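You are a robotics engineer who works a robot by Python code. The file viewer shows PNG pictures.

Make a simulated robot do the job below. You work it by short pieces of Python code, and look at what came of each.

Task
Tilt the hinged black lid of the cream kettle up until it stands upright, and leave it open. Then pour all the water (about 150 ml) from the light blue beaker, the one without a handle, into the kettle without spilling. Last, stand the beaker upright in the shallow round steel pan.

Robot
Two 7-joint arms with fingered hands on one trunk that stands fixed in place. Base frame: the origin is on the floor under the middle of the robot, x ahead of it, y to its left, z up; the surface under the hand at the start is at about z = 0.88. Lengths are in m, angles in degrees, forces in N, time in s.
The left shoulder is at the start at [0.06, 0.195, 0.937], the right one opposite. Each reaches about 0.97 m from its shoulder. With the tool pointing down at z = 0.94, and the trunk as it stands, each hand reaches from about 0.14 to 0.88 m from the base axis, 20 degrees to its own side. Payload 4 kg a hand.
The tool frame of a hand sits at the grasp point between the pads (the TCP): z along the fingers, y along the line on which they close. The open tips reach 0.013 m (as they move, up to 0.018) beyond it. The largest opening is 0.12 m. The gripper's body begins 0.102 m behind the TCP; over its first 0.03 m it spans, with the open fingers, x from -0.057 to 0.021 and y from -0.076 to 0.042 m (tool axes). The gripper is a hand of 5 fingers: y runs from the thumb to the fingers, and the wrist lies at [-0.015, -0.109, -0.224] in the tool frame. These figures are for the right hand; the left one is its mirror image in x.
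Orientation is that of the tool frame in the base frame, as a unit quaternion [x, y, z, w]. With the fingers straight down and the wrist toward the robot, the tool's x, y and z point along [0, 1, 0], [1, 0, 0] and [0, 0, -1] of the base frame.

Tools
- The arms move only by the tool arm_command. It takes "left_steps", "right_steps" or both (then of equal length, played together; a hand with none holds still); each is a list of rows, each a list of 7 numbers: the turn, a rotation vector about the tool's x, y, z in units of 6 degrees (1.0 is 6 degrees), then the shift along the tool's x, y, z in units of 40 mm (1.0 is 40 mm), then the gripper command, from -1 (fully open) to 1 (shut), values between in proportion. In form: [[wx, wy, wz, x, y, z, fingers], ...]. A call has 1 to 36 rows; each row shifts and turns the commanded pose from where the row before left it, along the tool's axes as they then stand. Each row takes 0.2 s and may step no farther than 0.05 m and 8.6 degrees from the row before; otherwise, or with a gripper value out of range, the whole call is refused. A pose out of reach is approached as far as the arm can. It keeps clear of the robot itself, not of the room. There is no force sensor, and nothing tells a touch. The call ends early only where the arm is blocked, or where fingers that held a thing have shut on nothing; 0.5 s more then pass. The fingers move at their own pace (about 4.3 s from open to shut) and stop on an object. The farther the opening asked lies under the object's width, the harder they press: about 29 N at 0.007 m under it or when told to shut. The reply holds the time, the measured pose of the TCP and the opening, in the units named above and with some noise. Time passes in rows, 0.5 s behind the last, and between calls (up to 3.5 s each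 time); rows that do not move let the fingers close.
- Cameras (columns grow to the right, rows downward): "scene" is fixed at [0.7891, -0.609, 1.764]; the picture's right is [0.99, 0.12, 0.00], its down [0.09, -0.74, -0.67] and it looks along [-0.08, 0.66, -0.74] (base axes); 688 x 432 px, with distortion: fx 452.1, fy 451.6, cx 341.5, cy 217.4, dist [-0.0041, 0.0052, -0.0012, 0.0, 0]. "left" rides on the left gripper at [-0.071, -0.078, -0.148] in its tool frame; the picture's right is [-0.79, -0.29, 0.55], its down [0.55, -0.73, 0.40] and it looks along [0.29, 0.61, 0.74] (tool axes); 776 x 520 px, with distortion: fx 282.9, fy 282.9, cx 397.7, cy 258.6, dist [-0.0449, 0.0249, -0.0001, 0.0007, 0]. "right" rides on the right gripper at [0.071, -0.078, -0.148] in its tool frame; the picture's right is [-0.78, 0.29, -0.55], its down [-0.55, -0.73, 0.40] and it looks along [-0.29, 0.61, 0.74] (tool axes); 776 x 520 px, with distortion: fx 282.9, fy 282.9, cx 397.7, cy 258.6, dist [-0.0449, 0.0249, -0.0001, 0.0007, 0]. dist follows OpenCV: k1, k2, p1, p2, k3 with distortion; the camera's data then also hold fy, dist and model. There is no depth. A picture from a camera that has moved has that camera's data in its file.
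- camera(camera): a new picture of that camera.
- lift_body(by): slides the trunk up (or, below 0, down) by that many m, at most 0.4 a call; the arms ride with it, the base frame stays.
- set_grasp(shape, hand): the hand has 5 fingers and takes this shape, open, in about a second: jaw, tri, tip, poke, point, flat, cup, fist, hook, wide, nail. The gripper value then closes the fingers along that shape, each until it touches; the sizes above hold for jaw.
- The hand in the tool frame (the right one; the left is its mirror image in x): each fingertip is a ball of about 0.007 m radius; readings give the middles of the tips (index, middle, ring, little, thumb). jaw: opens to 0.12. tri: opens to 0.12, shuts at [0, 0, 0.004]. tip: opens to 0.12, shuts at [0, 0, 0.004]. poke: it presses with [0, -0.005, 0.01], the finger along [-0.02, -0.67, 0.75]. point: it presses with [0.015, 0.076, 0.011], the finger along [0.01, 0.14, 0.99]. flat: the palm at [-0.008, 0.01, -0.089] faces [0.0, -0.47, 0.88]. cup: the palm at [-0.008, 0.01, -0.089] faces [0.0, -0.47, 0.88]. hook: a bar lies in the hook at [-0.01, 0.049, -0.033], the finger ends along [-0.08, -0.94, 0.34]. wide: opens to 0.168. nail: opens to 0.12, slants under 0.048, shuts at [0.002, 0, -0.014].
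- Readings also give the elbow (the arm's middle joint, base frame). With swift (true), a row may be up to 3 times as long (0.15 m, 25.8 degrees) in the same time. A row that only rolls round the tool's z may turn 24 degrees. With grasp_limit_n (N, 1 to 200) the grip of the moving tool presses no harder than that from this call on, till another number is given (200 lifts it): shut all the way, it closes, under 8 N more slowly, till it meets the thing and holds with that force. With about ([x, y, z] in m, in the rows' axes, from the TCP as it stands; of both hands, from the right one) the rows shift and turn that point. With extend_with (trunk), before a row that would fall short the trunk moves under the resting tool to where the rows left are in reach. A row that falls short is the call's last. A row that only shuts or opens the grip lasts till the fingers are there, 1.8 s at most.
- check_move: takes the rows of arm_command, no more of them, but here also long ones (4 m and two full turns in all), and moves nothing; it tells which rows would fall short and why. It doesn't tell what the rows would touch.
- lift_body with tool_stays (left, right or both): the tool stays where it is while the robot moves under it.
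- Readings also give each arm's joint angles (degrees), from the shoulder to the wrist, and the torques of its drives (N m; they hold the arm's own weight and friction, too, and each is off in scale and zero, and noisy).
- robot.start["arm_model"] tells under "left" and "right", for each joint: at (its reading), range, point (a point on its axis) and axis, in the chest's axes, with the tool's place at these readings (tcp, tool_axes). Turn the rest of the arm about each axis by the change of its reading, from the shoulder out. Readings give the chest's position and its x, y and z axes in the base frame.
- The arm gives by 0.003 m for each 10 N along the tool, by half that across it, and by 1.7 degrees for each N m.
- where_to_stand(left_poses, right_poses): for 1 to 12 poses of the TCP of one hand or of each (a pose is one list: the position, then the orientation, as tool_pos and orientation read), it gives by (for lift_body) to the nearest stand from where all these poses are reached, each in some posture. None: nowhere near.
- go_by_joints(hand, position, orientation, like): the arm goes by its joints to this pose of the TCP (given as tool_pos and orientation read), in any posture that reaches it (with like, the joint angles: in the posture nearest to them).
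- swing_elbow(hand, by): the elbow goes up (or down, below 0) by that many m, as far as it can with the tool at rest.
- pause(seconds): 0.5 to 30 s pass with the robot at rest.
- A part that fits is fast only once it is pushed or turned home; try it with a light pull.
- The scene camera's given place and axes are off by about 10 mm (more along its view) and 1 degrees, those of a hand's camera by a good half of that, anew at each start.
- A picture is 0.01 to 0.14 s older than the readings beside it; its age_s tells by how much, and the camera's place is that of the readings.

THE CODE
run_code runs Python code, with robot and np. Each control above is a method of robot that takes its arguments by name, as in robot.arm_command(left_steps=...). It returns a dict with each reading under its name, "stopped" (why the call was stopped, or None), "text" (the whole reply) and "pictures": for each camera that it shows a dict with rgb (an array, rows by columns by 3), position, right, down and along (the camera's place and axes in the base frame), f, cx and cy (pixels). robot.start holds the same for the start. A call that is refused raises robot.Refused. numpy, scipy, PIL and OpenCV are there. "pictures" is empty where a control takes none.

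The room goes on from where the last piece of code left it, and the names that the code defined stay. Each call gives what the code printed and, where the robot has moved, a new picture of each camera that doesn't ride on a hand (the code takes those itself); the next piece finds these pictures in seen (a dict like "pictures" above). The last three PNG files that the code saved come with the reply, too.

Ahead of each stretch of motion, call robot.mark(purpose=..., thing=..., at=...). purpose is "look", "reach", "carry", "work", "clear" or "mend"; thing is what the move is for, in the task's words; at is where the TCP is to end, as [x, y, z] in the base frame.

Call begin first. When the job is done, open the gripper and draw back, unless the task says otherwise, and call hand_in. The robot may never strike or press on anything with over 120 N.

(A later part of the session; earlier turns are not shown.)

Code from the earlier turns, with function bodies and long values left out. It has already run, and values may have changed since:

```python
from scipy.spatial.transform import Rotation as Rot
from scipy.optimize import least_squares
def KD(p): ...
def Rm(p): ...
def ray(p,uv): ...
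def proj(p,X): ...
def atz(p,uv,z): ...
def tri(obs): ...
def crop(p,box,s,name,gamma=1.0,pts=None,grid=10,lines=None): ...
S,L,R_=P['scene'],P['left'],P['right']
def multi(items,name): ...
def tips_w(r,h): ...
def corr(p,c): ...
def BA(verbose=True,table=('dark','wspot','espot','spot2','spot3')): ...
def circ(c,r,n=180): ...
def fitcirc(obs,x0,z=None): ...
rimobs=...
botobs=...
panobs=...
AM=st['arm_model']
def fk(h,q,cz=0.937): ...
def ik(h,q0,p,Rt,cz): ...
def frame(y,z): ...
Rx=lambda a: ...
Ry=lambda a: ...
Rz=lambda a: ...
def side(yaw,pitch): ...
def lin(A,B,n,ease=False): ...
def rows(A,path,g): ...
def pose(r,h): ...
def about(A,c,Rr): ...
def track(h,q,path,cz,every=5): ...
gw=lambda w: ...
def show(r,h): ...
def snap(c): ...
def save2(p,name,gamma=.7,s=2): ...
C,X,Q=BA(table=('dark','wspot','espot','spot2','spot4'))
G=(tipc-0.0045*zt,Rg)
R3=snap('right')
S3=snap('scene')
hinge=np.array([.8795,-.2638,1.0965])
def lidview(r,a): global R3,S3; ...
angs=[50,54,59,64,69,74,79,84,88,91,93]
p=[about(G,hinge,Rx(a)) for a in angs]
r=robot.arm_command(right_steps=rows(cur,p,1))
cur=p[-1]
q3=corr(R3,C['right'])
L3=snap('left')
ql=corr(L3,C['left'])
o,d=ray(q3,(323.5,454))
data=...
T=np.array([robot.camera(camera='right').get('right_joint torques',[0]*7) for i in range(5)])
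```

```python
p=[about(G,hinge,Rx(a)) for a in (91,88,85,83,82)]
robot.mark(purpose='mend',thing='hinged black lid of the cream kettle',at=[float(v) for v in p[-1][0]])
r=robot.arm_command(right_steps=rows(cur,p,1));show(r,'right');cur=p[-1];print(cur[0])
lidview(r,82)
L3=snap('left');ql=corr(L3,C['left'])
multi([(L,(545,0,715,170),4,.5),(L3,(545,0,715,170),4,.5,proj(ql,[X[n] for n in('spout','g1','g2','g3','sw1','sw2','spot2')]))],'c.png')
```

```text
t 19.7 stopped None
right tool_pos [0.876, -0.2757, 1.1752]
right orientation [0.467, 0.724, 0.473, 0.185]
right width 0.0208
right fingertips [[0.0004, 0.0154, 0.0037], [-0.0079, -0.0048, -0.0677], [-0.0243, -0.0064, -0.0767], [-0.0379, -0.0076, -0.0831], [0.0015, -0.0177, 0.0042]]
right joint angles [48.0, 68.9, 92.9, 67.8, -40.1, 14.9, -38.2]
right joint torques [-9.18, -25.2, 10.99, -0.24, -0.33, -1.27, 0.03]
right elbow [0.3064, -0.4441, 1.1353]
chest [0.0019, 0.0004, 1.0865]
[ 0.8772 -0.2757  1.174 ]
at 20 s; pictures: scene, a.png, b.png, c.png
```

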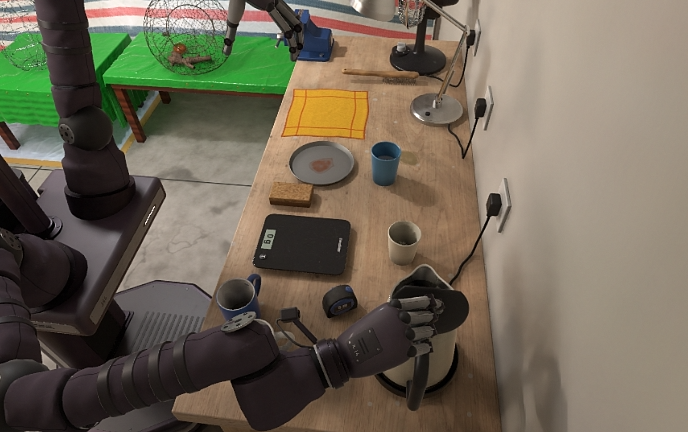

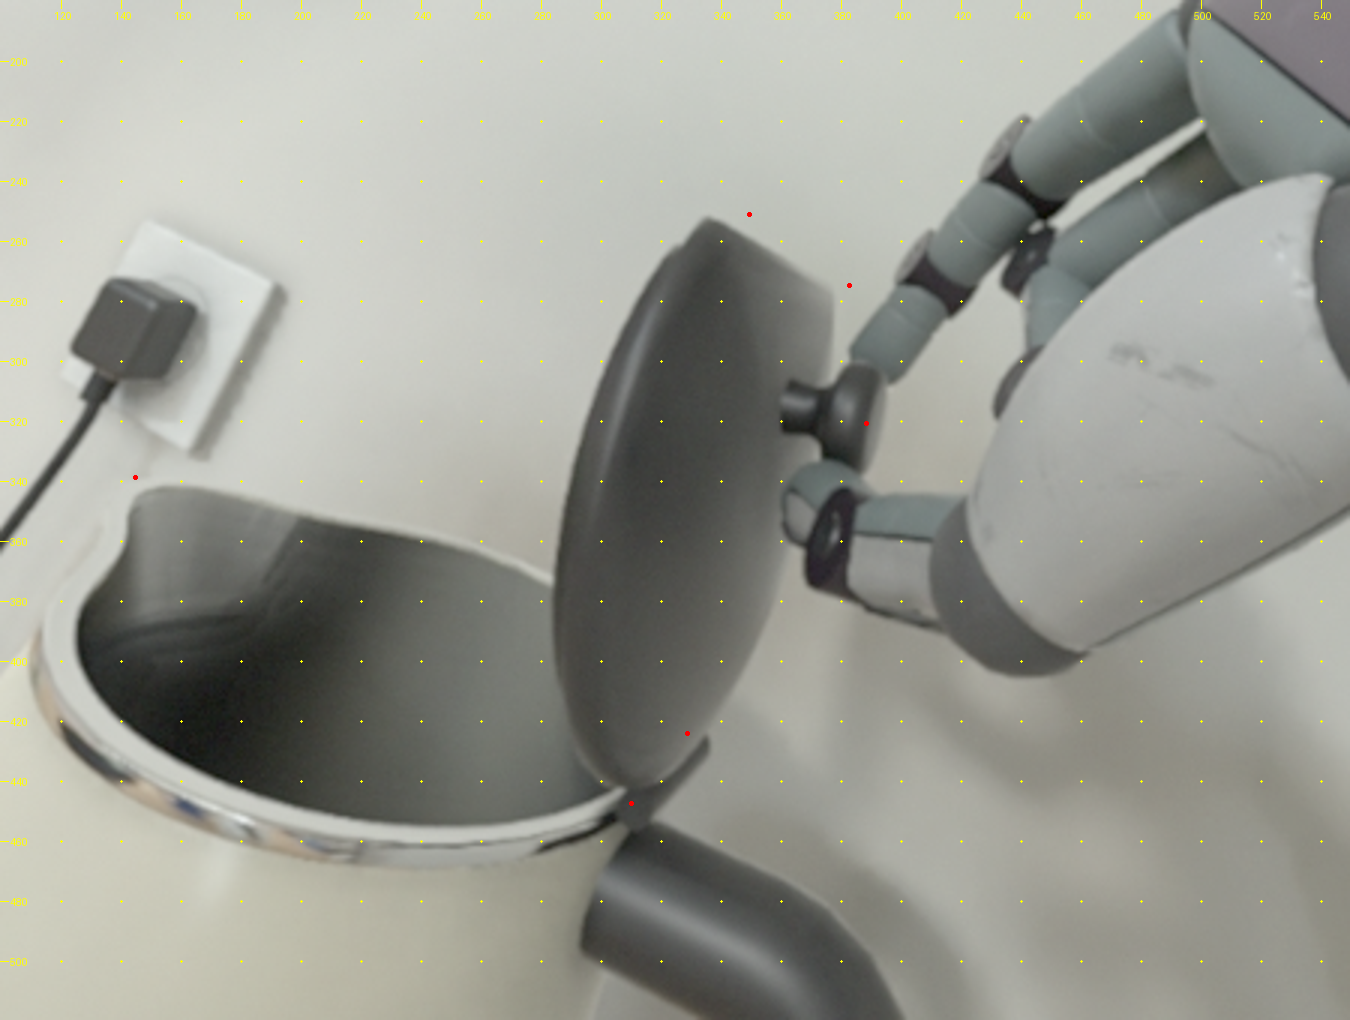

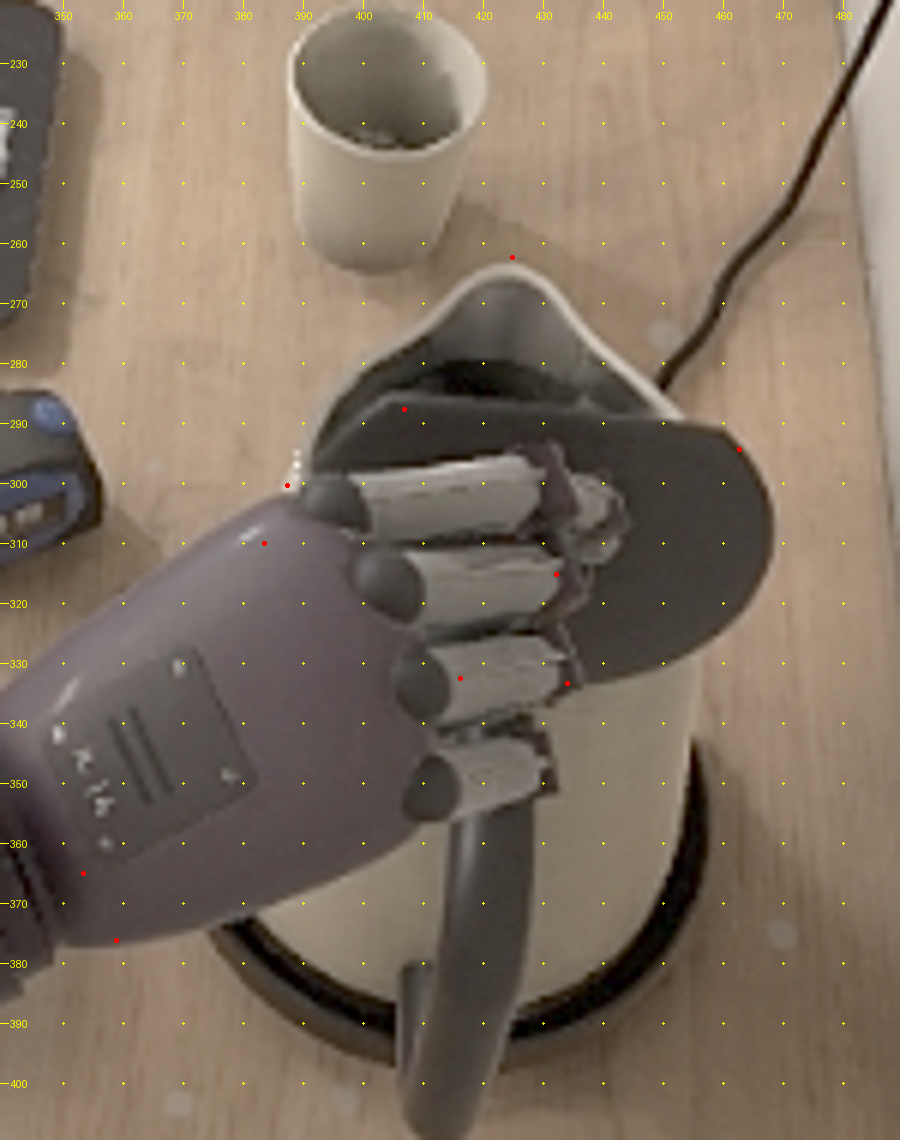

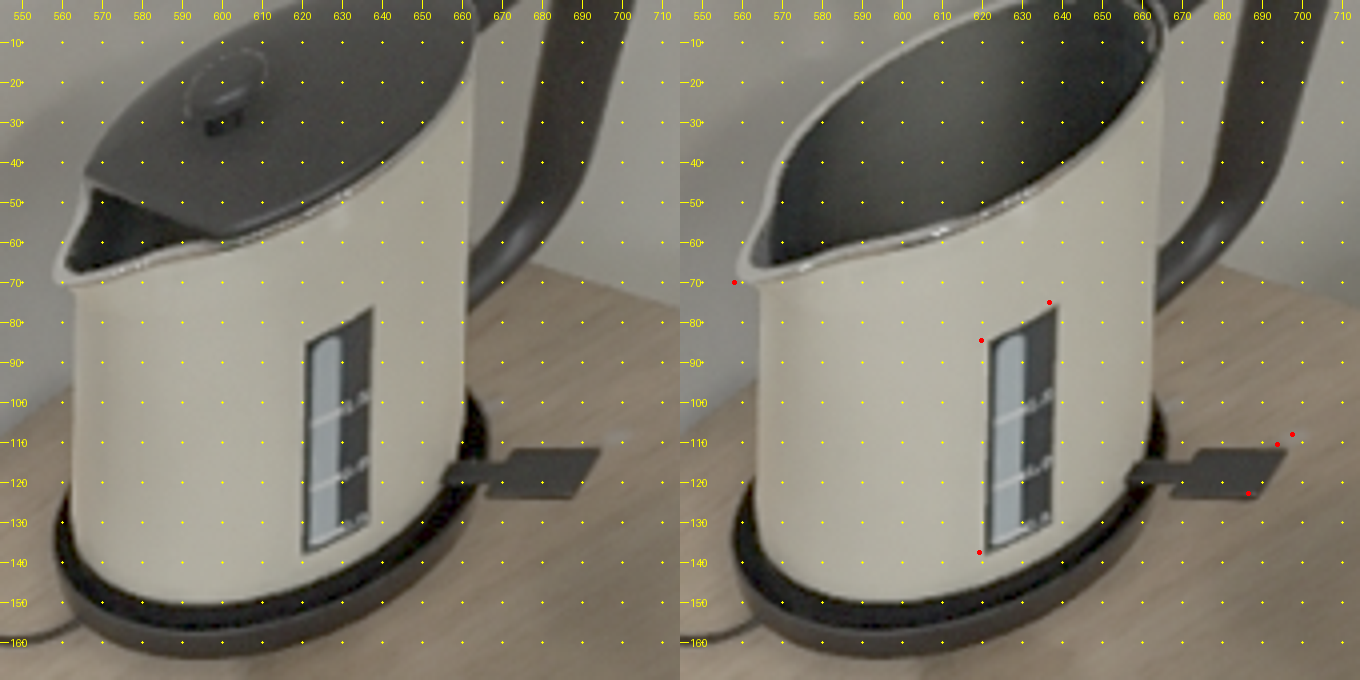

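```python
def atx(p,uv,x):
    o,d=ray(p,uv); return o+d*(x-o[0])/d[0]
q4=corr(R3,C['right'])
def ang(a,b): return np.degrees(np.arctan2(b[2]-a[2],b[1]-a[1]))
for nm,q,n,f,hn,hf in[('93',q3,(330,253),(375.5,276),(323.5,454),(343,431.5)),('82',q4,(336,252),(377.5,276),(311.5,450.5),(333,428.5))]:
    N=atx(q,n,.838);Fa=atx(q,f,.918);Hn=atx(q,hn,.8642);Hf=atx(q,hf,.8924)
    print(nm,N,Fa,Hn,Hf,ang((Hn+Hf)/2,(N+Fa)/2))
print('closed',ang((X['h_far']+X['h_near'])/2,(X['lidc_far']+X['lidc_near'])/2))
# kettle rim tilt from near outer rim contour
for nm,q in (('93',q3),('82',q4)):
    pass
multi([(q3,(280,400,370,490),8,.5),(q4,(270,400,360,490),8,.5)],'a.png')
```

```text
93 [ 0.838  -0.2591  1.199 ] [ 0.918  -0.2647  1.1984] [ 0.8642 -0.2721  1.0948] [ 0.8924 -0.2732  1.0956] 84.07461315985543
82 [ 0.838  -0.2438  1.1966] [ 0.918  -0.2479  1.196 ] [ 0.8642 -0.2659  1.0949] [ 0.8924 -0.2669  1.0958] 78.49436737359194
closed 0.7965187113480359
at 20 s; pictures: a.png
```

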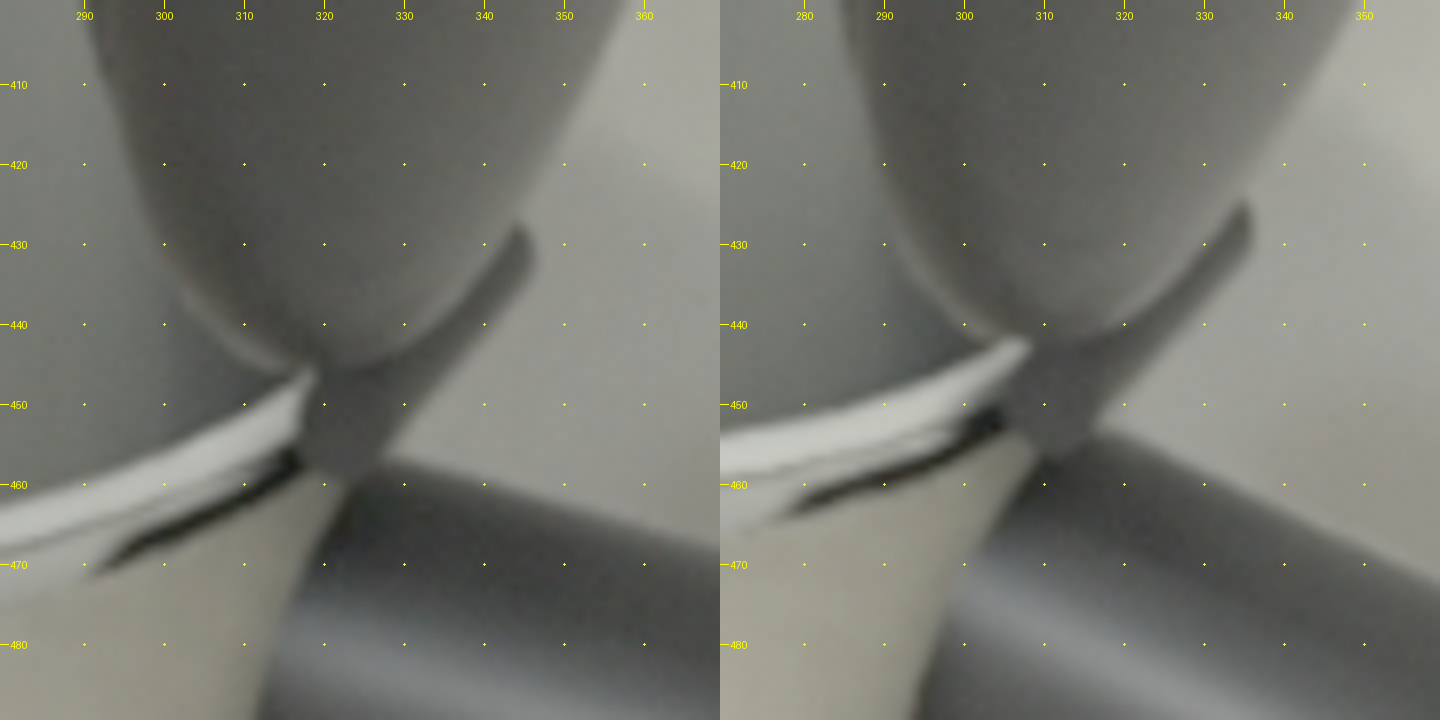

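```python
h2=np.array([.8783,-.2664,1.0955])
p=[about(cur,h2,Rx(a)) for a in (1.5,2.6,3.2,3.2)]
robot.mark(purpose='work',thing='hinged black lid of the cream kettle',at=[float(v) for v in p[-1][0]])
r=robot.arm_command(right_steps=rows(cur,p,1));show(r,'right');cur=p[-1]
Ra=snap('right')
back=(cur[0]-0.03*cur[1].apply([0,0,1]),cur[1])
robot.mark(purpose='clear',thing='hinged black lid of the cream kettle',at=[float(v) for v in back[0]])
p=[cur,cur]+lin(cur,back,3)
r=robot.arm_command(right_steps=rows(cur,p,gw(.048)));show(r,'right');cur=back
lidview(r,81)
multi([(Ra,(100,180,450,520),2,.55,None,20),(R3,(100,180,450,520),2,.55,None,20)],'a.png')
```

```text
t 20.6 stopped None
right tool_pos [0.8754, -0.2804, 1.1733]
right orientation [0.472, 0.711, 0.492, 0.173]
right width 0.0208
right fingertips [[0.0004, 0.0154, 0.0037], [-0.0079, -0.0048, -0.0677], [-0.0243, -0.0064, -0.0767], [-0.0379, -0.0076, -0.0831], [0.0015, -0.0177, 0.0042]]
right joint angles [48.7, 70.5, 94.6, 67.8, -39.2, 14.6, -38.4]
right joint torques [-8.3, -24.59, 11.61, 0.53, -0.19, -0.91, -0.03]
right elbow [0.3079, -0.4451, 1.1236]
chest [0.0021, 0.0004, 1.0866]
t 22.9 stopped None
right tool_pos [0.8537, -0.2953, 1.1852]
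right orientation [0.472, 0.711, 0.491, 0.173]
right width 0.0493
right fingertips [[0.0, 0.0306, 0.0041], [-0.0082, -0.0068, -0.0563], [-0.0238, -0.0099, -0.0665], [-0.0366, -0.0103, -0.0738], [0.0001, -0.0314, 0.004]]
right joint angles [52.9, 68.2, 95.2, 72.0, -37.6, 14.3, -37.2]
right joint torques [-7.56, -24.34, 11.29, 0.13, -0.24, -0.89, 0.06]
right elbow [0.287, -0.4658, 1.131]
chest [0.0017, 0.0003, 1.0865]
at 23 s; pictures: scene, b.png, a.png
```

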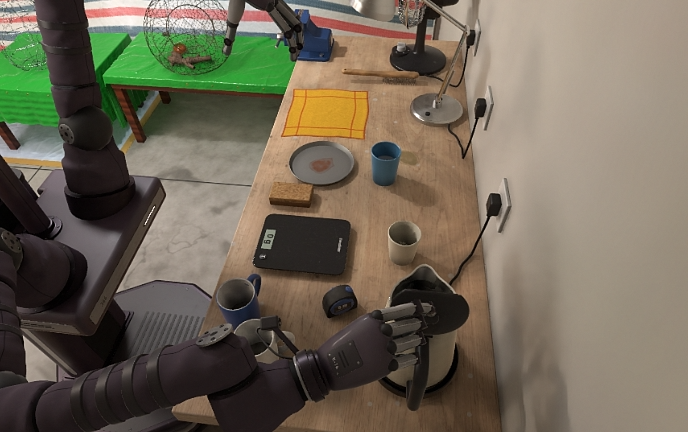

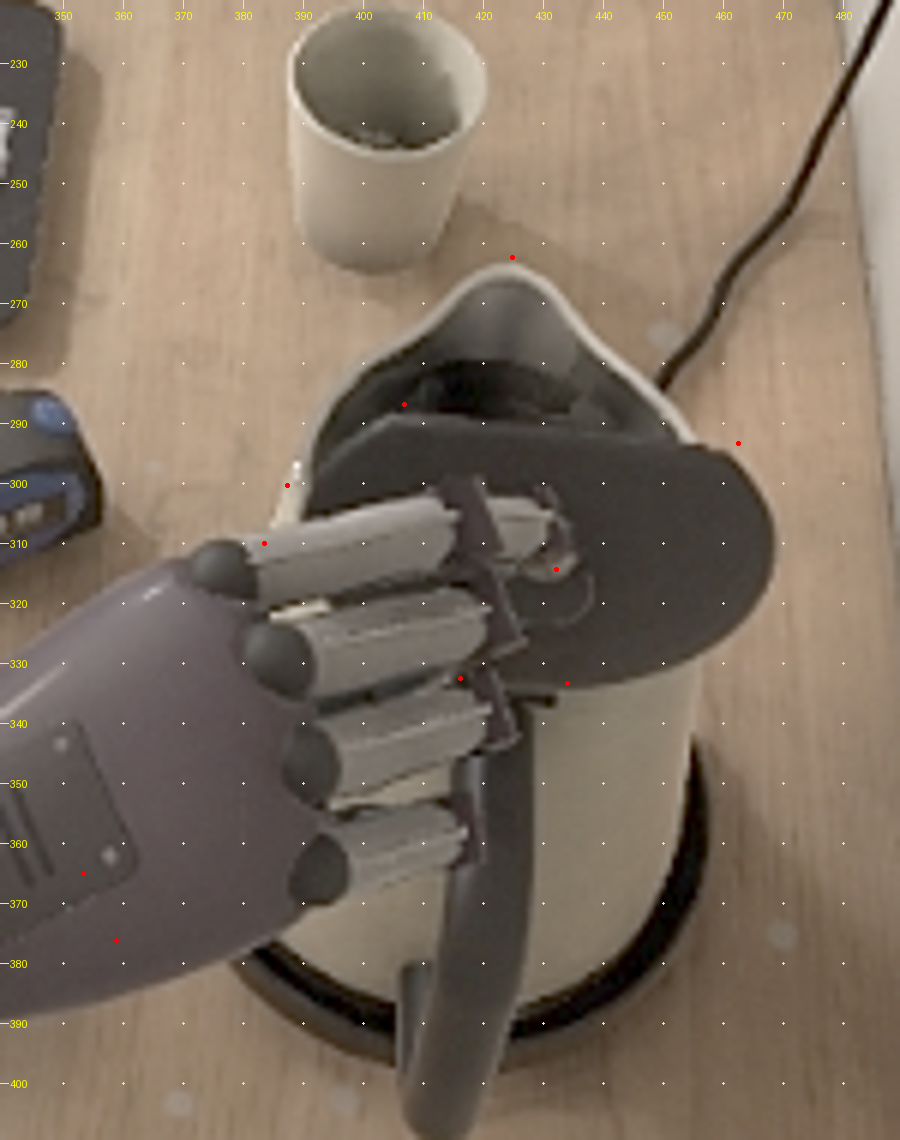

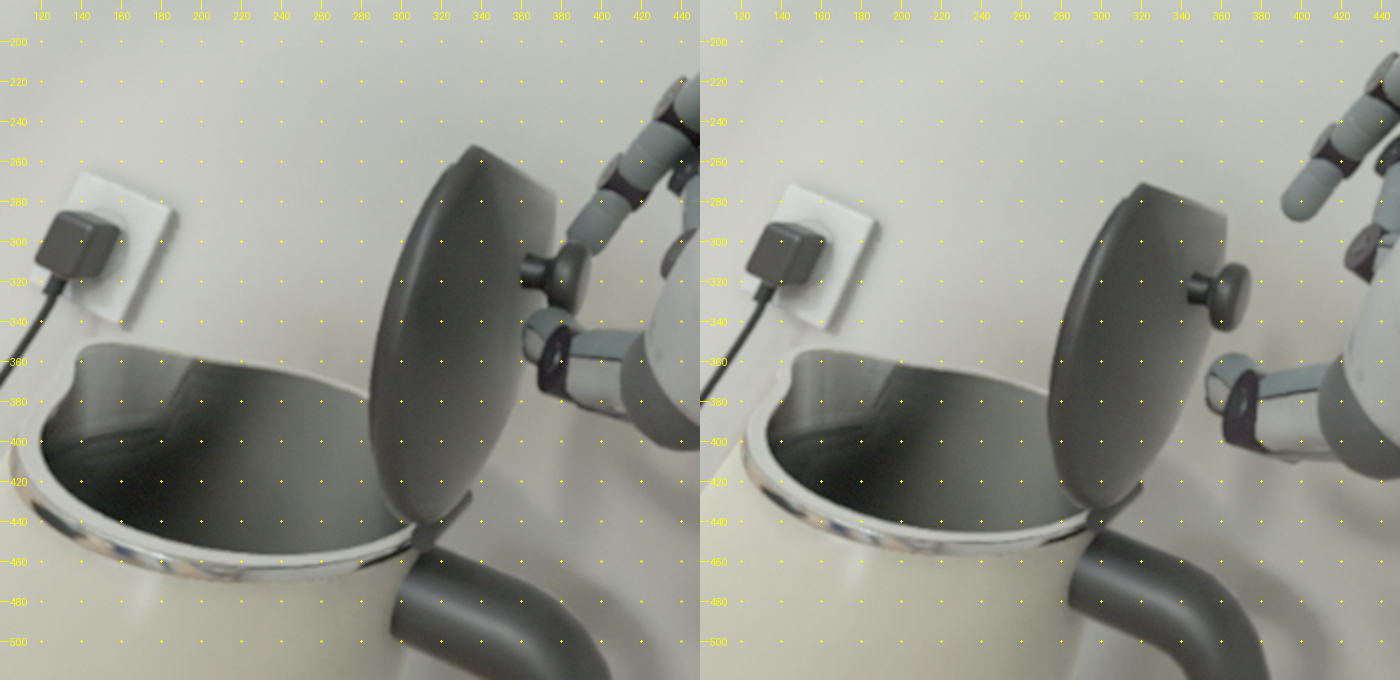

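```python
rR=r;curR=cur
bk,_=fitcirc(rimobs,[.8,.3,1,.04]);print(bk,fitcirc(botobs,[.8,.3,.885,.03],0.885)[0],fitcirc(panobs,[.63,.3,.9,.09])[0])
q5=corr(R3,C['right']);Q['R5']=q5
L3=snap('left');Q['L3']=corr(L3,C['left'])
kin={'R5':[(132.5,396),(150,422),(180,436),(230,445),(280,439),(270,383)],'L3':[(600,55),(640,39),(655,24),(590,16),(575,31)],'S':[(398,285),(392.5,294),(450,290)]}
print('kettle inner',*fitcirc(kin,[.88,-.2,1.093,.055]))
kc=np.array([.8785,-.204,1.093])
sh=np.array([.062,.195,1.087])
Hb=.101;hg=.062
def pourpose(lip,az,rel,pitch,th):
    # az: yaw of tilt axis; rel: tool yaw relative to tilt axis
    Rb=Rz(az)*Rx(th)
    cen=lip+Rb.apply([0,.04,-(Hb-hg)])
    return (cen,Rb*side(rel,pitch))
for pitch in (12,18):
  for az in (-25,-15,0,15):
    out=[]
    for rel in(-20,-30,-40,-50,-60):
        ds=[]
        for th in(0,30,60,90,115):
            lip=kc+Rz(az).apply([0,.014,np.interp(th,[0,50,90],[.12,.06,.02])])
            Pp=pourpose(lip,az,rel,pitch,th)
            ds.append(np.linalg.norm(Pp[0]+Pp[1].apply([.015,-.109,-.224])-sh))
        out.append(round(max(ds),3))
    print(pitch,az,out)
print(max(np.linalg.norm(fk('left',np.array([0,0,0,e,0,0,0.]))[2][5]-fk('left',np.zeros(7))[2][1]) for e in(2,)),[round(np.linalg.norm(fk('left',np.array([0,0,0,e,0,0,0.]))[2][5]-fk('left',np.zeros(7))[2][1]),3) for e in(20,30,40,50,60)])
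```

```text
[0.7928 0.3112 0.9834 0.0398] [0.793  0.3121 0.885  0.0318] [0.6132 0.3488 0.8951 0.0942]
kettle inner [ 0.8782 -0.2062  1.0926  0.0538] [ 1.  -0.4 -1.1 -1.4 -1.2 -9.2 -3.6  2.6  1.5  6.9  3.5  0.4  0.9 -0.1]
12 -25 [np.float64(0.673), np.float64(0.674), np.float64(0.687), np.float64(0.71), np.float64(0.74)]
12 -15 [np.float64(0.673), np.float64(0.674), np.float64(0.691), np.float64(0.716), np.float64(0.748)]
12 0 [np.float64(0.691), np.float64(0.702), np.float64(0.723), np.float64(0.751), np.float64(0.784)]
12 15 [np.float64(0.73), np.float64(0.748), np.float64(0.771), np.float64(0.799), np.float64(0.831)]
18 -25 [np.float64(0.682), np.float64(0.683), np.float64(0.693), np.float64(0.715), np.float64(0.744)]
18 -15 [np.float64(0.682), np.float64(0.682), np.float64(0.698), np.float64(0.722), np.float64(0.753)]
18 0 [np.float64(0.703), np.float64(0.716), np.float64(0.736), np.float64(0.762), np.float64(0.794)]
18 15 [np.float64(0.749), np.float64(0.765), np.float64(0.787), np.float64(0.814), np.float64(0.845)]
0.710238111653857 [np.float64(0.711), np.float64(0.705), np.float64(0.692), np.float64(0.675), np.float64(0.652)]
at 23 s; pictures: none, as the robot has not moved
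```

```python
print('room corner',atz(Q['R'],(387,340),0.08))
print('lamp head',tri([(Q['S'],(372,8)),(Q['L'],(185,375))]),'base',atz(Q['S'],(436,108),.9))
print('white cup',tri([(Q['S'],(403.8,233)),(Q['L'],(499.5,187)),(Q['R'],(271.5,158.3))]))
bc=np.array([.793,.3116,.8827])
PITCH=14;AZ=-12;REL=-35
Rb0=side(-30,PITCH)
dep=0.003
fw=Rz(-30).apply([1,0,0])
GB=(bc+[0,0,hg]+dep*fw,Rb0)
preB=(GB[0]-0.09*Rb0.apply([0,0,1])+[0,0,.015],Rb0)
A=pose(rR,'left')
path=lin(A,preB,19,True)
def pp(th,dz,dy=.014):
    Pp=pourpose(kc+Rz(AZ).apply([0,dy,dz]),AZ,REL,PITCH,th); return Pp
up=(GB[0]+[0,-.03,.16],Rb0)
full=path+lin(preB,GB,2)+lin(GB,up,2)+lin(up,pp(0,.125,.04),5)+[pp(t,np.interp(t,[0,50,90],[.12,.06,.022])) for t in np.linspace(0,115,9)[1:]]
print(len(full),robot.check_move(left_steps=rows(A,full,-1))['text'])
track('left',np.array(rR['left_joint angles']),full,1.087,3)
restR=(np.array([.66,-.41,1.25]),curR[1])
print(robot.check_move(right_steps=rows(curR,lin(curR,restR,10),0))['text'])
track('right',np.array(rR['right_joint angles']),lin(curR,restR,10),1.087,5)
```

```text
room corner [ 1.0144 -0.8056  0.08  ]
lamp head (array([0.7208, 0.711 , 1.1908]), [array([ 0.2, -5.1]), array([ 8.6, -0.7])]) base [0.9437 0.6363 0.9   ]
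white cup (array([0.8493, 0.0483, 0.9676]), [array([-0.1, -0.5]), array([-0.4,  0.7]), array([1. , 0.5])])
36 left hand would fall short: row 16, 17, 18, 19, 20, 21, 22, 23, 25, 26, 27, 28, 29, 30, 31, 32, 33, 34, 35, 36 (row 16: joint 2, 5 at its end (1 is at the shoulder); short by 0.02 m and 5.0 degrees; another posture of the arm reaches the last pose; with extend_with the robot looks for a place from which the rows are in reach)
left fingertips at the last pose, as now bent (base frame): [[0.921, -0.206, 1.213], [0.921, -0.191, 1.223], [0.917, -0.179, 1.234], [0.901, -0.172, 1.25], [0.853, -0.14, 1.118]]
2 [-16.  -3.   9.  97. -34.  59.  34.] 0.0 elbow [0.08 0.31 1.42] wrist [0.42 0.22 1.51]
5 [-10.  -6.   4. 109. -34.  37.  44.] 0.0 elbow [0.06 0.31 1.42] wrist [0.43 0.27 1.43]
8 [ 10.  -3.   7. 124. -65.   4.  86.] 0.7 elbow [0.08 0.31 1.42] wrist [0.43 0.33 1.31]
11 [-46.  23. -64. 125. -32. -32.  81.] 0.0 elbow [0.19 0.22 1.42] wrist [0.44 0.36 1.19]
14 [-26.  39. -51. 121. -17. -52.  90.] 0.0 elbow [0.29 0.21 1.36] wrist [0.46 0.37 1.08]
17 [-19.  47. -44. 116.  -9. -58.  95.] 0.0 elbow [0.33 0.21 1.32] wrist [0.47 0.37 1.03]
20 [-17.  58. -39. 100.   0. -52.  94.] 0.0 elbow [0.37 0.18 1.26] wrist [0.55 0.33 0.98]
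23 [-40.  46. -48.  98.   7. -30.  89.] 0.0 elbow [0.29 0.13 1.35] wrist [0.57 0.23 1.16]
26 [-52.  66. -55.  69.  21.  -9.  92.] 0.0 elbow [0.29 0.01 1.28] wrist [0.64 0.03 1.2 ]
29 [-54.  87. -77.  51.  15.   3.  97.] 0.0 elbow [ 0.3  -0.05  1.19] wrist [ 0.66 -0.07  1.22]
32 [-54.  98. -95.  50.   2.   4.  87.] 0.0 elbow [ 0.3  -0.07  1.13] wrist [ 0.65 -0.12  1.21]
35 [ -52.  106. -110.   45.  -13.    5.   75.] 0.0 elbow [ 0.3  -0.07  1.09] wrist [ 0.64 -0.17  1.19]
every row is in reach
right fingertips at the last pose, as now bent (base frame): [[0.676, -0.405, 1.275], [0.618, -0.447, 1.268], [0.617, -0.466, 1.266], [0.618, -0.481, 1.266], [0.644, -0.41, 1.221]]
4 [ 71.  63. 103.  87. -32.  16. -34.] 0.0 elbow [ 0.2  -0.52  1.15] wrist [ 0.55 -0.49  1.22]
9 [ 88.  62. 114.  96. -28.  22. -33.] 0.0 elbow [ 0.11 -0.54  1.15] wrist [ 0.45 -0.55  1.26]
at 23 s; pictures: scene
```

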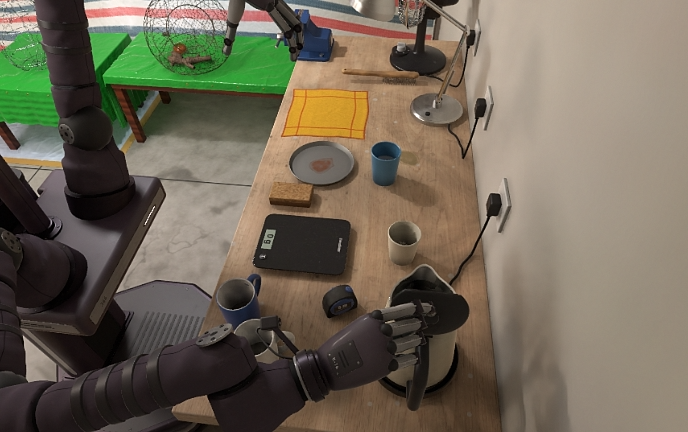

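```python
q0=np.array(rR['left_joint angles'])
def ik_el(h,qi,Pp,el,cz=1.087):
    rg=np.array(AM[h]['range'])
    def res(q):
        a,b,pts,_=fk(h,q,cz); return np.r_[(a-Pp[0])*1000,Rot.from_matrix(b@Pp[1].as_matrix().T).as_rotvec()*300,(pts[3][2]-el)*300]
    s=least_squares(res,qi,bounds=(rg[:,0]+1,rg[:,1]-1)); return s.x,np.linalg.norm(s.fun)
rest=full[19:]
for el in (1.25,1.18,1.1):
    ql_,e=ik_el('left',np.array([50,50,40,116,-10,-50,30.]),preB,el);print('EL',el,np.round(ql_),e,fk('left',ql_,1.087)[2][3])
    track('left',ql_,rest,1.087,2)
    if el==1.18: qpre=ql_
for s in np.linspace(0,1,11):
    a,b,pts,_=fk('left',q0+(qpre-q0)*s,1.087);print(np.round(a,3),np.round(a+b@[0,-.067,0],3),np.round(a+b@[0,.067,.005],3))
```

```text
EL 1.25 [ 60.  42.  53. 113.   2. -43.  28.] 4.647881282056331e-12 [0.2135 0.4704 1.25  ]
1 [ 48.  54.  49.  99.   4. -43.  21.] 0.0 elbow [0.28 0.45 1.2 ] wrist [0.55 0.33 0.98]
3 [ 40.  35.  49.  97.  30. -34.  12.] 0.0 elbow [0.25 0.4  1.31] wrist [0.55 0.3  1.14]
5 [ 22.  42.  47.  86.  41. -37.  -2.] 0.0 elbow [0.31 0.34 1.29] wrist [0.59 0.16 1.17]
7 [  4.  55.  47.  64.  52. -36. -20.] 0.0 elbow [0.37 0.25 1.26] wrist [0.64 0.03 1.2 ]
9 [ -9.  66.  46.  44.  57. -37. -44.] 0.0 elbow [0.38 0.16 1.23] wrist [ 0.66 -0.07  1.22]
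11 [-14.  65.  39.  43.  53. -40. -64.] 0.0 elbow [0.38 0.14 1.24] wrist [ 0.66 -0.08  1.21]
13 [-20.  67.  32.  40.  48. -42. -83.] 0.0 elbow [0.37 0.1  1.24] wrist [ 0.65 -0.12  1.21]
15 [ -27.   71.   25.   36.   44.  -42. -103.] 0.0 elbow [0.36 0.07 1.23] wrist [ 0.64 -0.15  1.19]
16 [ -29.   73.   23.   33.   42.  -41. -115.] 0.0 elbow [0.36 0.05 1.22] wrist [ 0.64 -0.17  1.19]
EL 1.18 [ 72.  54.  72. 112.   8. -40.   5.] 1.598349413344332e-12 [0.1846 0.5138 1.18  ]
1 [ 58.  64.  66.  98.   7. -42.   1.] 0.0 elbow [0.26 0.48 1.13] wrist [0.55 0.33 0.98]
3 [ 53.  45.  69.  97.  33. -39.  -8.] 0.0 elbow [0.25 0.45 1.25] wrist [0.55 0.3  1.14]
5 [ 33.  52.  67.  87.  39. -44. -16.] 0.0 elbow [0.32 0.38 1.24] wrist [0.59 0.16 1.17]
7 [ 12.  63.  65.  65.  45. -43. -30.] 0.0 elbow [0.38 0.27 1.22] wrist [0.64 0.03 1.2 ]
9 [ -5.  70.  62.  46.  46. -41. -50.] 0.0 elbow [0.4  0.17 1.2 ] wrist [ 0.66 -0.07  1.22]
11 [ -9.  69.  54.  44.  43. -44. -69.] 0.0 elbow [0.39 0.15 1.22] wrist [ 0.66 -0.08  1.21]
13 [-15.  69.  47.  42.  38. -45. -88.] 0.0 elbow [0.38 0.12 1.22] wrist [ 0.65 -0.12  1.21]
15 [ -22.   72.   39.   38.   34.  -45. -108.] 0.0 elbow [0.37 0.08 1.22] wrist [ 0.64 -0.15  1.19]
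16 [ -25.   74.   36.   35.   32.  -44. -119.] 0.0 elbow [0.37 0.06 1.21] wrist [ 0.64 -0.17  1.19]
EL 1.1 [ 78.  68.  84. 111.  16. -40. -18.] 3.713730110303774e-13 [0.164  0.5336 1.1   ]
1 [ 65.  76.  79.  98.  11. -41. -19.] 0.0 elbow [0.24 0.5  1.06] wrist [0.55 0.33 0.98]
3 [ 60.  60.  86.  97.  34. -45. -27.] 0.0 elbow [0.25 0.49 1.17] wrist [0.55 0.3  1.14]
5 [ 39.  64.  83.  87.  35. -50. -30.] 0.0 elbow [0.33 0.41 1.17] wrist [0.59 0.16 1.17]
7 [ 16.  71.  80.  67.  37. -48. -39.] 0.0 elbow [0.39 0.29 1.17] wrist [0.64 0.03 1.2 ]
9 [ -1.  75.  76.  47.  37. -45. -55.] 0.0 elbow [0.4  0.18 1.18] wrist [ 0.66 -0.07  1.22]
11 [ -5.  73.  68.  46.  34. -47. -74.] 0.0 elbow [0.4  0.16 1.19] wrist [ 0.66 -0.08  1.21]
13 [-11.  73.  60.  44.  29. -48. -92.] 0.0 elbow [0.39 0.13 1.2 ] wrist [ 0.65 -0.12  1.21]
15 [ -18.   74.   52.   39.   25.  -47. -112.] 0.0 elbow [0.38 0.09 1.2 ] wrist [ 0.64 -0.15  1.19]
16 [ -22.   76.   49.   36.   24.  -46. -123.] 0.0 elbow [0.37 0.07 1.2 ] wrist [ 0.64 -0.17  1.19]
[0.53  0.189 1.316] [0.463 0.189 1.316] [0.597 0.189 1.311]
[0.574 0.155 1.26 ] [0.507 0.16  1.26 ] [0.641 0.149 1.254]
[0.61  0.128 1.202] [0.543 0.138 1.202] [0.676 0.118 1.198]
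[0.639 0.11  1.149] [0.572 0.12  1.147] [0.705 0.098 1.147]
[0.663 0.101 1.104] [0.596 0.109 1.099] [0.729 0.091 1.105]
[0.684 0.104 1.069] [0.618 0.106 1.061] [0.751 0.099 1.073]
[0.704 0.121 1.044] [0.638 0.114 1.034] [0.771 0.126 1.05 ]
[0.721 0.155 1.025] [0.659 0.135 1.015] [0.786 0.172 1.033]
[0.733 0.207 1.011] [0.676 0.173 1.002] [0.793 0.237 1.018]
[0.734 0.274 0.997] [0.687 0.227 0.992] [0.785 0.318 1.001]
[0.72  0.354 0.981] [0.686 0.296 0.981] [0.758 0.409 0.98 ]
at 23 s; pictures: none, as the robot has not moved
```

```python
for pos,pit,el in(([.64,.36,1.10],28,1.30),([.65,.37,1.09],22,1.27),([.65,.37,1.09],22,1.33)):
    mid=(np.array(pos),side(-30,pit))
    qm,e=ik_el('left',np.array([50,30,40,116,-10,-30,30.]),mid,el);print(np.round(qm),e,fk('left',qm,1.087)[2][3])
    print(np.array([fk('left',q0+(qm-q0)*s,1.087)[0] for s in np.linspace(0,1,7)]).round(2).tolist())
    track('left',qm,lin(mid,preB,4)+rest,1.087,3)
```

```text
[ 93.  33.  95. 114.  59. -30. -33.] 7.118690628647647e-13 [0.0876 0.4769 1.3   ]
[[0.53, 0.19, 1.32], [0.57, 0.13, 1.24], [0.6, 0.09, 1.18], [0.64, 0.1, 1.16], [0.67, 0.15, 1.14], [0.68, 0.25, 1.13], [0.64, 0.36, 1.1]]
2 [ 81.  62.  87. 113.  26. -40. -23.] 0.0 elbow [0.15 0.53 1.14] wrist [0.46 0.37 1.06]
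5 [ 65.  78.  81.  98.  11. -41. -22.] 0.0 elbow [0.24 0.5  1.05] wrist [0.55 0.33 0.98]
8 [ 50.  63.  86.  93.  34. -49. -30.] 0.0 elbow [0.29 0.45 1.16] wrist [0.57 0.23 1.16]
11 [ 17.  72.  82.  67.  36. -49. -40.] 0.0 elbow [0.4  0.29 1.16] wrist [0.64 0.03 1.2 ]
14 [ -3.  75.  74.  47.  34. -47. -66.] 0.0 elbow [0.4  0.17 1.18] wrist [ 0.66 -0.07  1.22]
17 [-11.  73.  62.  44.  28. -48. -93.] 0.0 elbow [0.39 0.13 1.2 ] wrist [ 0.65 -0.12  1.21]
20 [ -21.   76.   50.   37.   23.  -46. -123.] 0.0 elbow [0.38 0.07 1.2 ] wrist [ 0.64 -0.17  1.19]
[ 92.  39.  93. 116.  45. -31. -22.] 3.85229269928579e-13 [0.0917 0.4968 1.27  ]
[[0.53, 0.19, 1.32], [0.57, 0.13, 1.23], [0.61, 0.09, 1.16], [0.64, 0.1, 1.13], [0.67, 0.15, 1.11], [0.68, 0.25, 1.1], [0.65, 0.37, 1.09]]
2 [ 81.  61.  85. 113.  22. -39. -18.] 0.0 elbow [0.15 0.53 1.14] wrist [0.46 0.37 1.06]
5 [ 64.  76.  79.  98.  11. -41. -18.] 0.0 elbow [0.24 0.5  1.06] wrist [0.55 0.33 0.98]
8 [ 50.  61.  84.  93.  35. -48. -27.] 0.0 elbow [0.29 0.45 1.17] wrist [0.57 0.23 1.16]
11 [ 16.  71.  80.  67.  37. -48. -38.] 0.0 elbow [0.39 0.29 1.17] wrist [0.64 0.03 1.2 ]
14 [ -3.  74.  72.  47.  36. -46. -65.] 0.0 elbow [0.4  0.17 1.19] wrist [ 0.66 -0.07  1.22]
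17 [-11.  72.  59.  43.  30. -48. -92.] 0.0 elbow [0.39 0.13 1.2 ] wrist [ 0.65 -0.12  1.21]
20 [ -22.   75.   48.   36.   24.  -46. -122.] 0.0 elbow [0.37 0.07 1.2 ] wrist [ 0.64 -0.17  1.19]
[ 88.  26.  84. 117.  34. -26.   1.] 5.366723270761438e-12 [0.1037 0.4494 1.33  ]
[[0.53, 0.19, 1.32], [0.57, 0.15, 1.24], [0.61, 0.13, 1.19], [0.64, 0.13, 1.15], [0.66, 0.18, 1.13], [0.67, 0.26, 1.11], [0.65, 0.37, 1.09]]
2 [ 76.  50.  76. 114.  16. -38.  -0.] 0.0 elbow [0.16 0.51 1.21] wrist [0.46 0.37 1.06]
5 [ 60.  66.  69.  98.   8. -42.  -3.] 0.0 elbow [0.26 0.49 1.12] wrist [0.55 0.33 0.98]
8 [ 45.  50.  72.  93.  36. -43. -15.] 0.0 elbow [0.28 0.43 1.23] wrist [0.57 0.23 1.16]
11 [ 13.  64.  68.  66.  43. -44. -31.] 0.0 elbow [0.38 0.28 1.21] wrist [0.64 0.03 1.2 ]
14 [ -6.  70.  61.  46.  43. -43. -60.] 0.0 elbow [0.39 0.17 1.21] wrist [ 0.66 -0.07  1.22]
17 [-15.  70.  49.  42.  36. -46. -88.] 0.0 elbow [0.38 0.12 1.22] wrist [ 0.65 -0.12  1.21]
20 [ -24.   74.   39.   35.   31.  -44. -119.] 0.0 elbow [0.37 0.06 1.21] wrist [ 0.64 -0.17  1.19]
at 23 s; pictures: none, as the robot has not moved
```

```python
def ik_j3(h,qi,Pp,j3,cz=1.087):
    rg=np.array(AM[h]['range'])
    def res(q):
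        a,b,pts,_=fk(h,q,cz); return np.r_[(a-Pp[0])*1000,Rot.from_matrix(b@Pp[1].as_matrix().T).as_rotvec()*300,(q[2]-j3)]
    s=least_squares(res,qi,bounds=(rg[:,0]+1,rg[:,1]-1)); return s.x,np.linalg.norm(s.fun)
mid=(np.array([.66,.35,1.07]),side(-30,20))
for j3 in(0,15,30):
    qm,e=ik_j3('left',np.array([30,30,20,116,-10,-30,50.]),mid,j3);print(np.round(qm),e,fk('left',qm,1.087)[2][3])
    print(np.array([fk('left',q0+(qm-q0)*s,1.087)[0] for s in np.linspace(0,1,7)]).round(2).tolist())
    track('left',qm,lin(mid,preB,4)+rest,1.087,3)
```

```text
[ 12.  13.   0. 125.   3. -35.  56.] 3.608075221029852e-13 [0.1725 0.3323 1.3945]
[[0.53, 0.19, 1.32], [0.58, 0.17, 1.26], [0.62, 0.16, 1.21], [0.65, 0.18, 1.17], [0.67, 0.22, 1.14], [0.68, 0.28, 1.1], [0.66, 0.35, 1.07]]
2 [ 17.  28.   2. 118.  -5. -47.  62.] 0.0 elbow [0.25 0.35 1.34] wrist [0.46 0.37 1.05]
5 [ 13.  46.   3. 100.   1. -47.  59.] 0.0 elbow [0.33 0.33 1.27] wrist [0.55 0.33 0.98]
8 [ -7.  32.  -2.  95.  27. -29.  40.] 0.0 elbow [0.28 0.27 1.36] wrist [0.57 0.23 1.16]
11 [-25.  49.  -7.  63.  68. -18.   4.] 0.1 elbow [0.33 0.15 1.32] wrist [0.64 0.03 1.2 ]
14 [-27.  61.   1.  42.  84. -26. -47.] 0.0 elbow [0.35 0.1  1.27] wrist [ 0.66 -0.07  1.22]
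17 [-34.  66.  -7.  38.  76. -31. -75.] 0.0 elbow [0.34 0.06 1.25] wrist [ 0.65 -0.12  1.21]
20 [ -39.   74.  -13.   30.   70.  -33. -109.] 0.0 elbow [0.34 0.01 1.22] wrist [ 0.64 -0.17  1.19]
[ 26.  13.  15. 124.   5. -34.  50.] 4.548523823699386e-13 [0.1662 0.3477 1.3894]
[[0.53, 0.19, 1.32], [0.58, 0.17, 1.26], [0.62, 0.16, 1.21], [0.65, 0.18, 1.17], [0.67, 0.21, 1.14], [0.68, 0.27, 1.1], [0.66, 0.35, 1.07]]
2 [ 29.  28.  16. 118.  -3. -46.  55.] 0.0 elbow [0.24 0.38 1.33] wrist [0.46 0.37 1.05]
5 [ 23.  46.  16. 100.   1. -46.  49.] 0.0 elbow [0.32 0.36 1.26] wrist [0.55 0.33 0.98]
8 [  4.  31.  12.  94.  31. -31.  30.] 0.0 elbow [0.28 0.3  1.35] wrist [0.57 0.23 1.16]
11 [-15.  49.  10.  63.  64. -24.  -4.] 0.1 elbow [0.34 0.19 1.31] wrist [0.64 0.03 1.2 ]
14 [-22.  62.  12.  42.  75. -30. -48.] 0.0 elbow [0.36 0.12 1.26] wrist [ 0.66 -0.07  1.22]
17 [-30.  66.   4.  38.  67. -35. -77.] 0.0 elbow [0.35 0.07 1.25] wrist [ 0.65 -0.12  1.21]
20 [ -37.   73.   -3.   30.   62.  -36. -110.] 0.0 elbow [0.34 0.02 1.22] wrist [ 0.64 -0.17  1.19]
[ 40.  13.  30. 123.   8. -34.  45.] 3.4408485777506236e-13 [0.1598 0.3637 1.3829]
[[0.53, 0.19, 1.32], [0.58, 0.17, 1.26], [0.61, 0.16, 1.21], [0.65, 0.17, 1.17], [0.67, 0.21, 1.14], [0.68, 0.27, 1.1], [0.66, 0.35, 1.07]]
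2 [ 41.  29.  30. 117.  -0. -44.  46.] 0.0 elbow [0.23 0.41 1.32] wrist [0.46 0.37 1.05]
5 [ 32.  47.  28.  99.   2. -45.  40.] 0.0 elbow [0.31 0.4  1.24] wrist [0.55 0.33 0.98]
8 [ 14.  32.  25.  94.  33. -32.  21.] 0.0 elbow [0.28 0.33 1.34] wrist [0.57 0.23 1.16]
11 [ -7.  50.  25.  64.  60. -29. -10.] 0.1 elbow [0.35 0.21 1.29] wrist [0.64 0.03 1.2 ]
14 [-18.  62.  24.  43.  67. -33. -50.] 0.0 elbow [0.37 0.13 1.25] wrist [ 0.66 -0.07  1.22]
17 [-26.  66.  15.  39.  60. -37. -79.] 0.0 elbow [0.36 0.08 1.25] wrist [ 0.65 -0.12  1.21]
20 [ -34.   73.    7.   31.   54.  -38. -111.] 0.0 elbow [0.35 0.03 1.22] wrist [ 0.64 -0.17  1.19]
at 23 s; pictures: none, as the robot has not moved
```

```python
fl=lambda v:[float(x) for x in v]
robot.mark(purpose='clear',thing='hinged black lid of the cream kettle',at=fl(restR[0]))
r=robot.arm_command(right_steps=rows(curR,lin(curR,restR,8,True),np.linspace(gw(.048),gw(.09),8)));curR=restR;print(r['stopped'],r['right_tool_pos'],r['right_elbow'])
robot.mark(purpose='reach',thing='light blue beaker',at=fl(GB[0]))
r=robot.go_by_joints(hand='left',position=fl(mid[0]),orientation=fl(mid[1].as_quat()),like=fl(qm));show(r,'left')
L4=snap('left');r4=r
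save2(L4,'a.png')
full=lin(mid,preB,3)+rest
print(robot.check_move(left_steps=rows(mid,full,-1))['text'])
```

```text
stopped in row 5 (right hand): the arm was blocked; the commanded pose is now the measured one [0.7976, -0.327, 1.2111] [0.2315, -0.4994, 1.1471]
t 28.9 stopped None
left tool_pos [0.6601, 0.3501, 1.0703]
left orientation [0.211, 0.792, -0.148, 0.554]
left width 0.1198
left fingertips [[-0.0057, 0.0677, 0.0051], [0.0111, 0.0663, 0.0049], [0.0284, 0.0677, -0.0004], [0.0426, 0.0685, -0.0179], [-0.0003, -0.0668, 0.003]]
left joint angles [38.5, 12.9, 28.7, 123.5, 8.3, -33.8, 45.2]
left joint torques [-5.1, -11.51, 4.07, -4.4, -0.89, -1.22, -0.03]
left elbow [0.1574, 0.361, 1.3825]
chest [0.0012, -0.0007, 1.0874]
every row is in reach
left fingertips at the last pose, as now bent (base frame): [[0.922, -0.206, 1.212], [0.922, -0.192, 1.221], [0.918, -0.18, 1.233], [0.902, -0.173, 1.249], [0.854, -0.141, 1.117]]
at 29 s; pictures: scene, a.png
```

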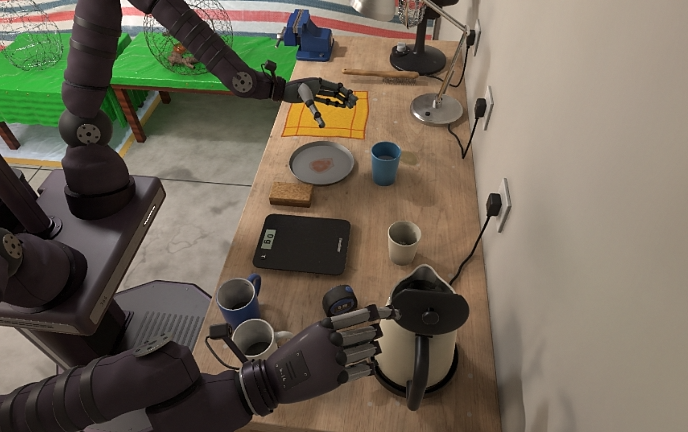

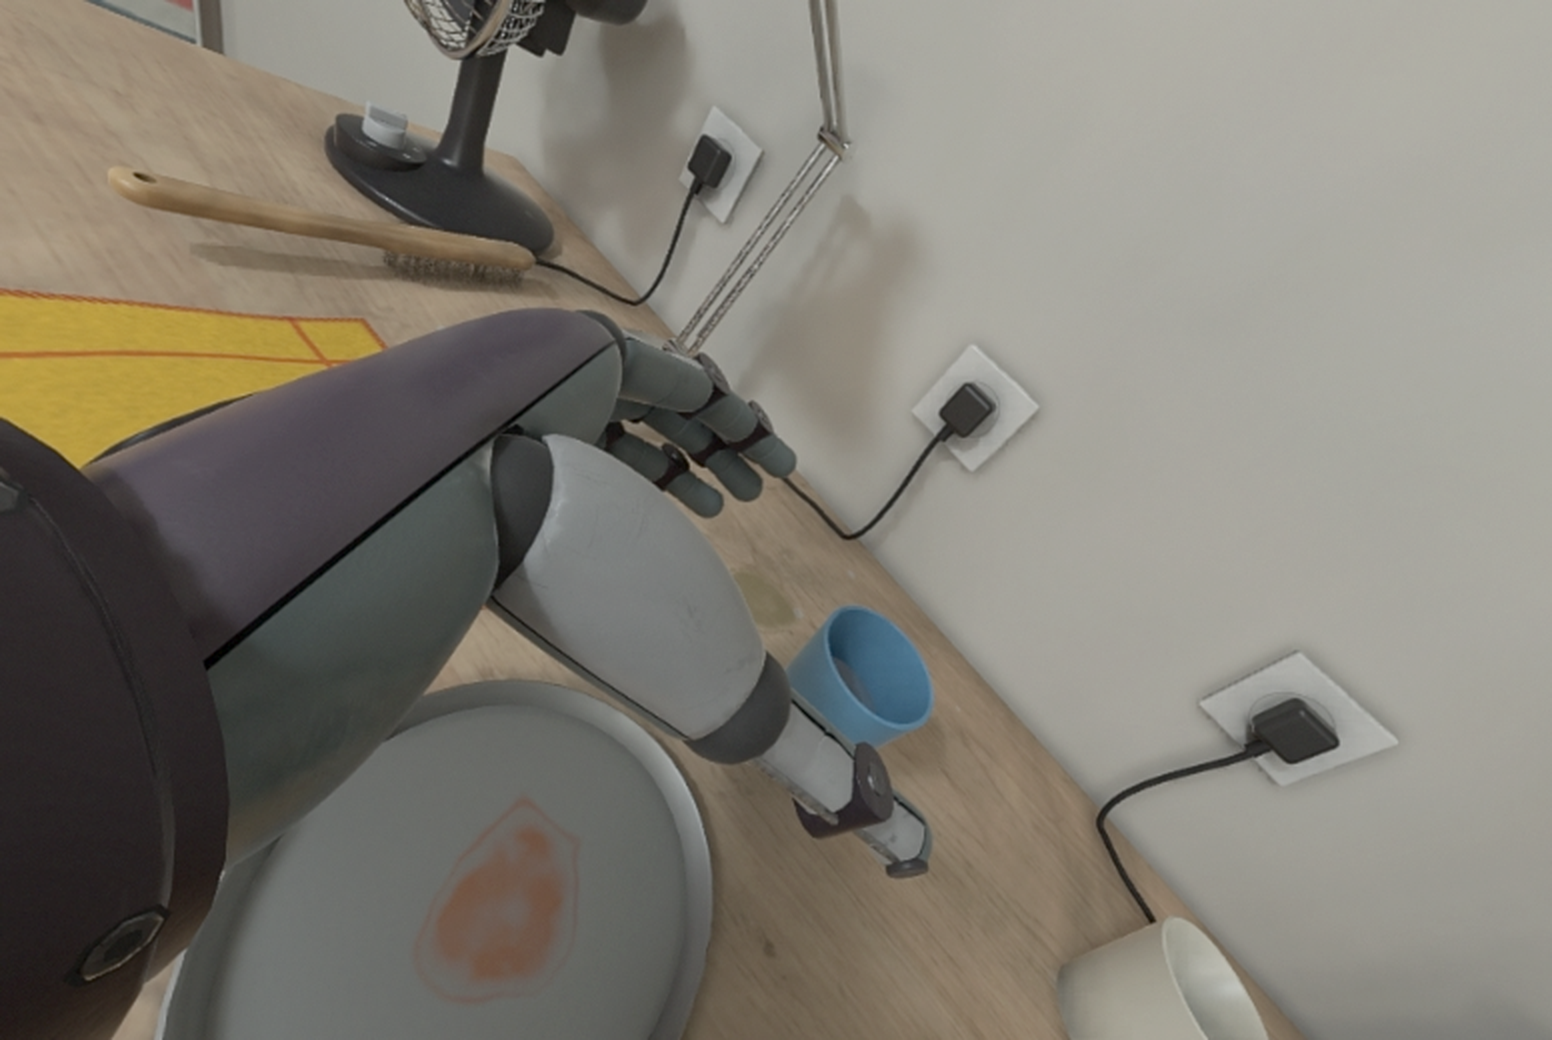

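```python
show(r,'right')
crop(R_,(200,200,776,520),3,'a.png',.5,grid=20)
for uv in[(387,340),(422,329),(345,468),(326,518),(372,331)]:
    print(uv,atz(Q['R'],uv,0),atz(Q['R'],uv,.08))
R6=snap('right');save2(R6,'b.png')
S6=snap('scene');save2(S6,'c.png',.6)
```

```text
t 28.9 stopped None
right tool_pos [0.7975, -0.3278, 1.2094]
right orientation [0.469, 0.71, 0.494, 0.177]
right width 0.0725
right fingertips [[-0.0002, 0.0436, 0.0049], [-0.0082, -0.0068, -0.0563], [-0.0238, -0.0099, -0.0665], [-0.0366, -0.0103, -0.0738], [0.0005, -0.0455, 0.0045]]
right joint angles [63.8, 63.7, 98.7, 82.1, -33.6, 13.6, -35.6]
right joint torques [-6.99, -21.89, 11.66, -1.02, -0.36, -0.97, -0.01]
right elbow [0.2315, -0.4994, 1.1471]
chest [0.0012, -0.0007, 1.0874]
(387, 340) [ 1.05   -0.8443  0.    ] [ 1.0144 -0.8056  0.08  ]
(422, 329) [ 1.2476 -1.0645  0.    ] [ 1.2016 -1.0142  0.08  ]
(345, 468) [ 0.3808 -0.8627  0.    ] [ 0.3808 -0.8231  0.08  ]
(326, 518) [ 0.1939 -0.8555  0.    ] [ 0.2038 -0.8162  0.08  ]
(372, 331) [ 1.05   -0.7299  0.    ] [ 1.0144 -0.6973  0.08  ]
at 29 s; pictures: a.png, b.png, c.png
```

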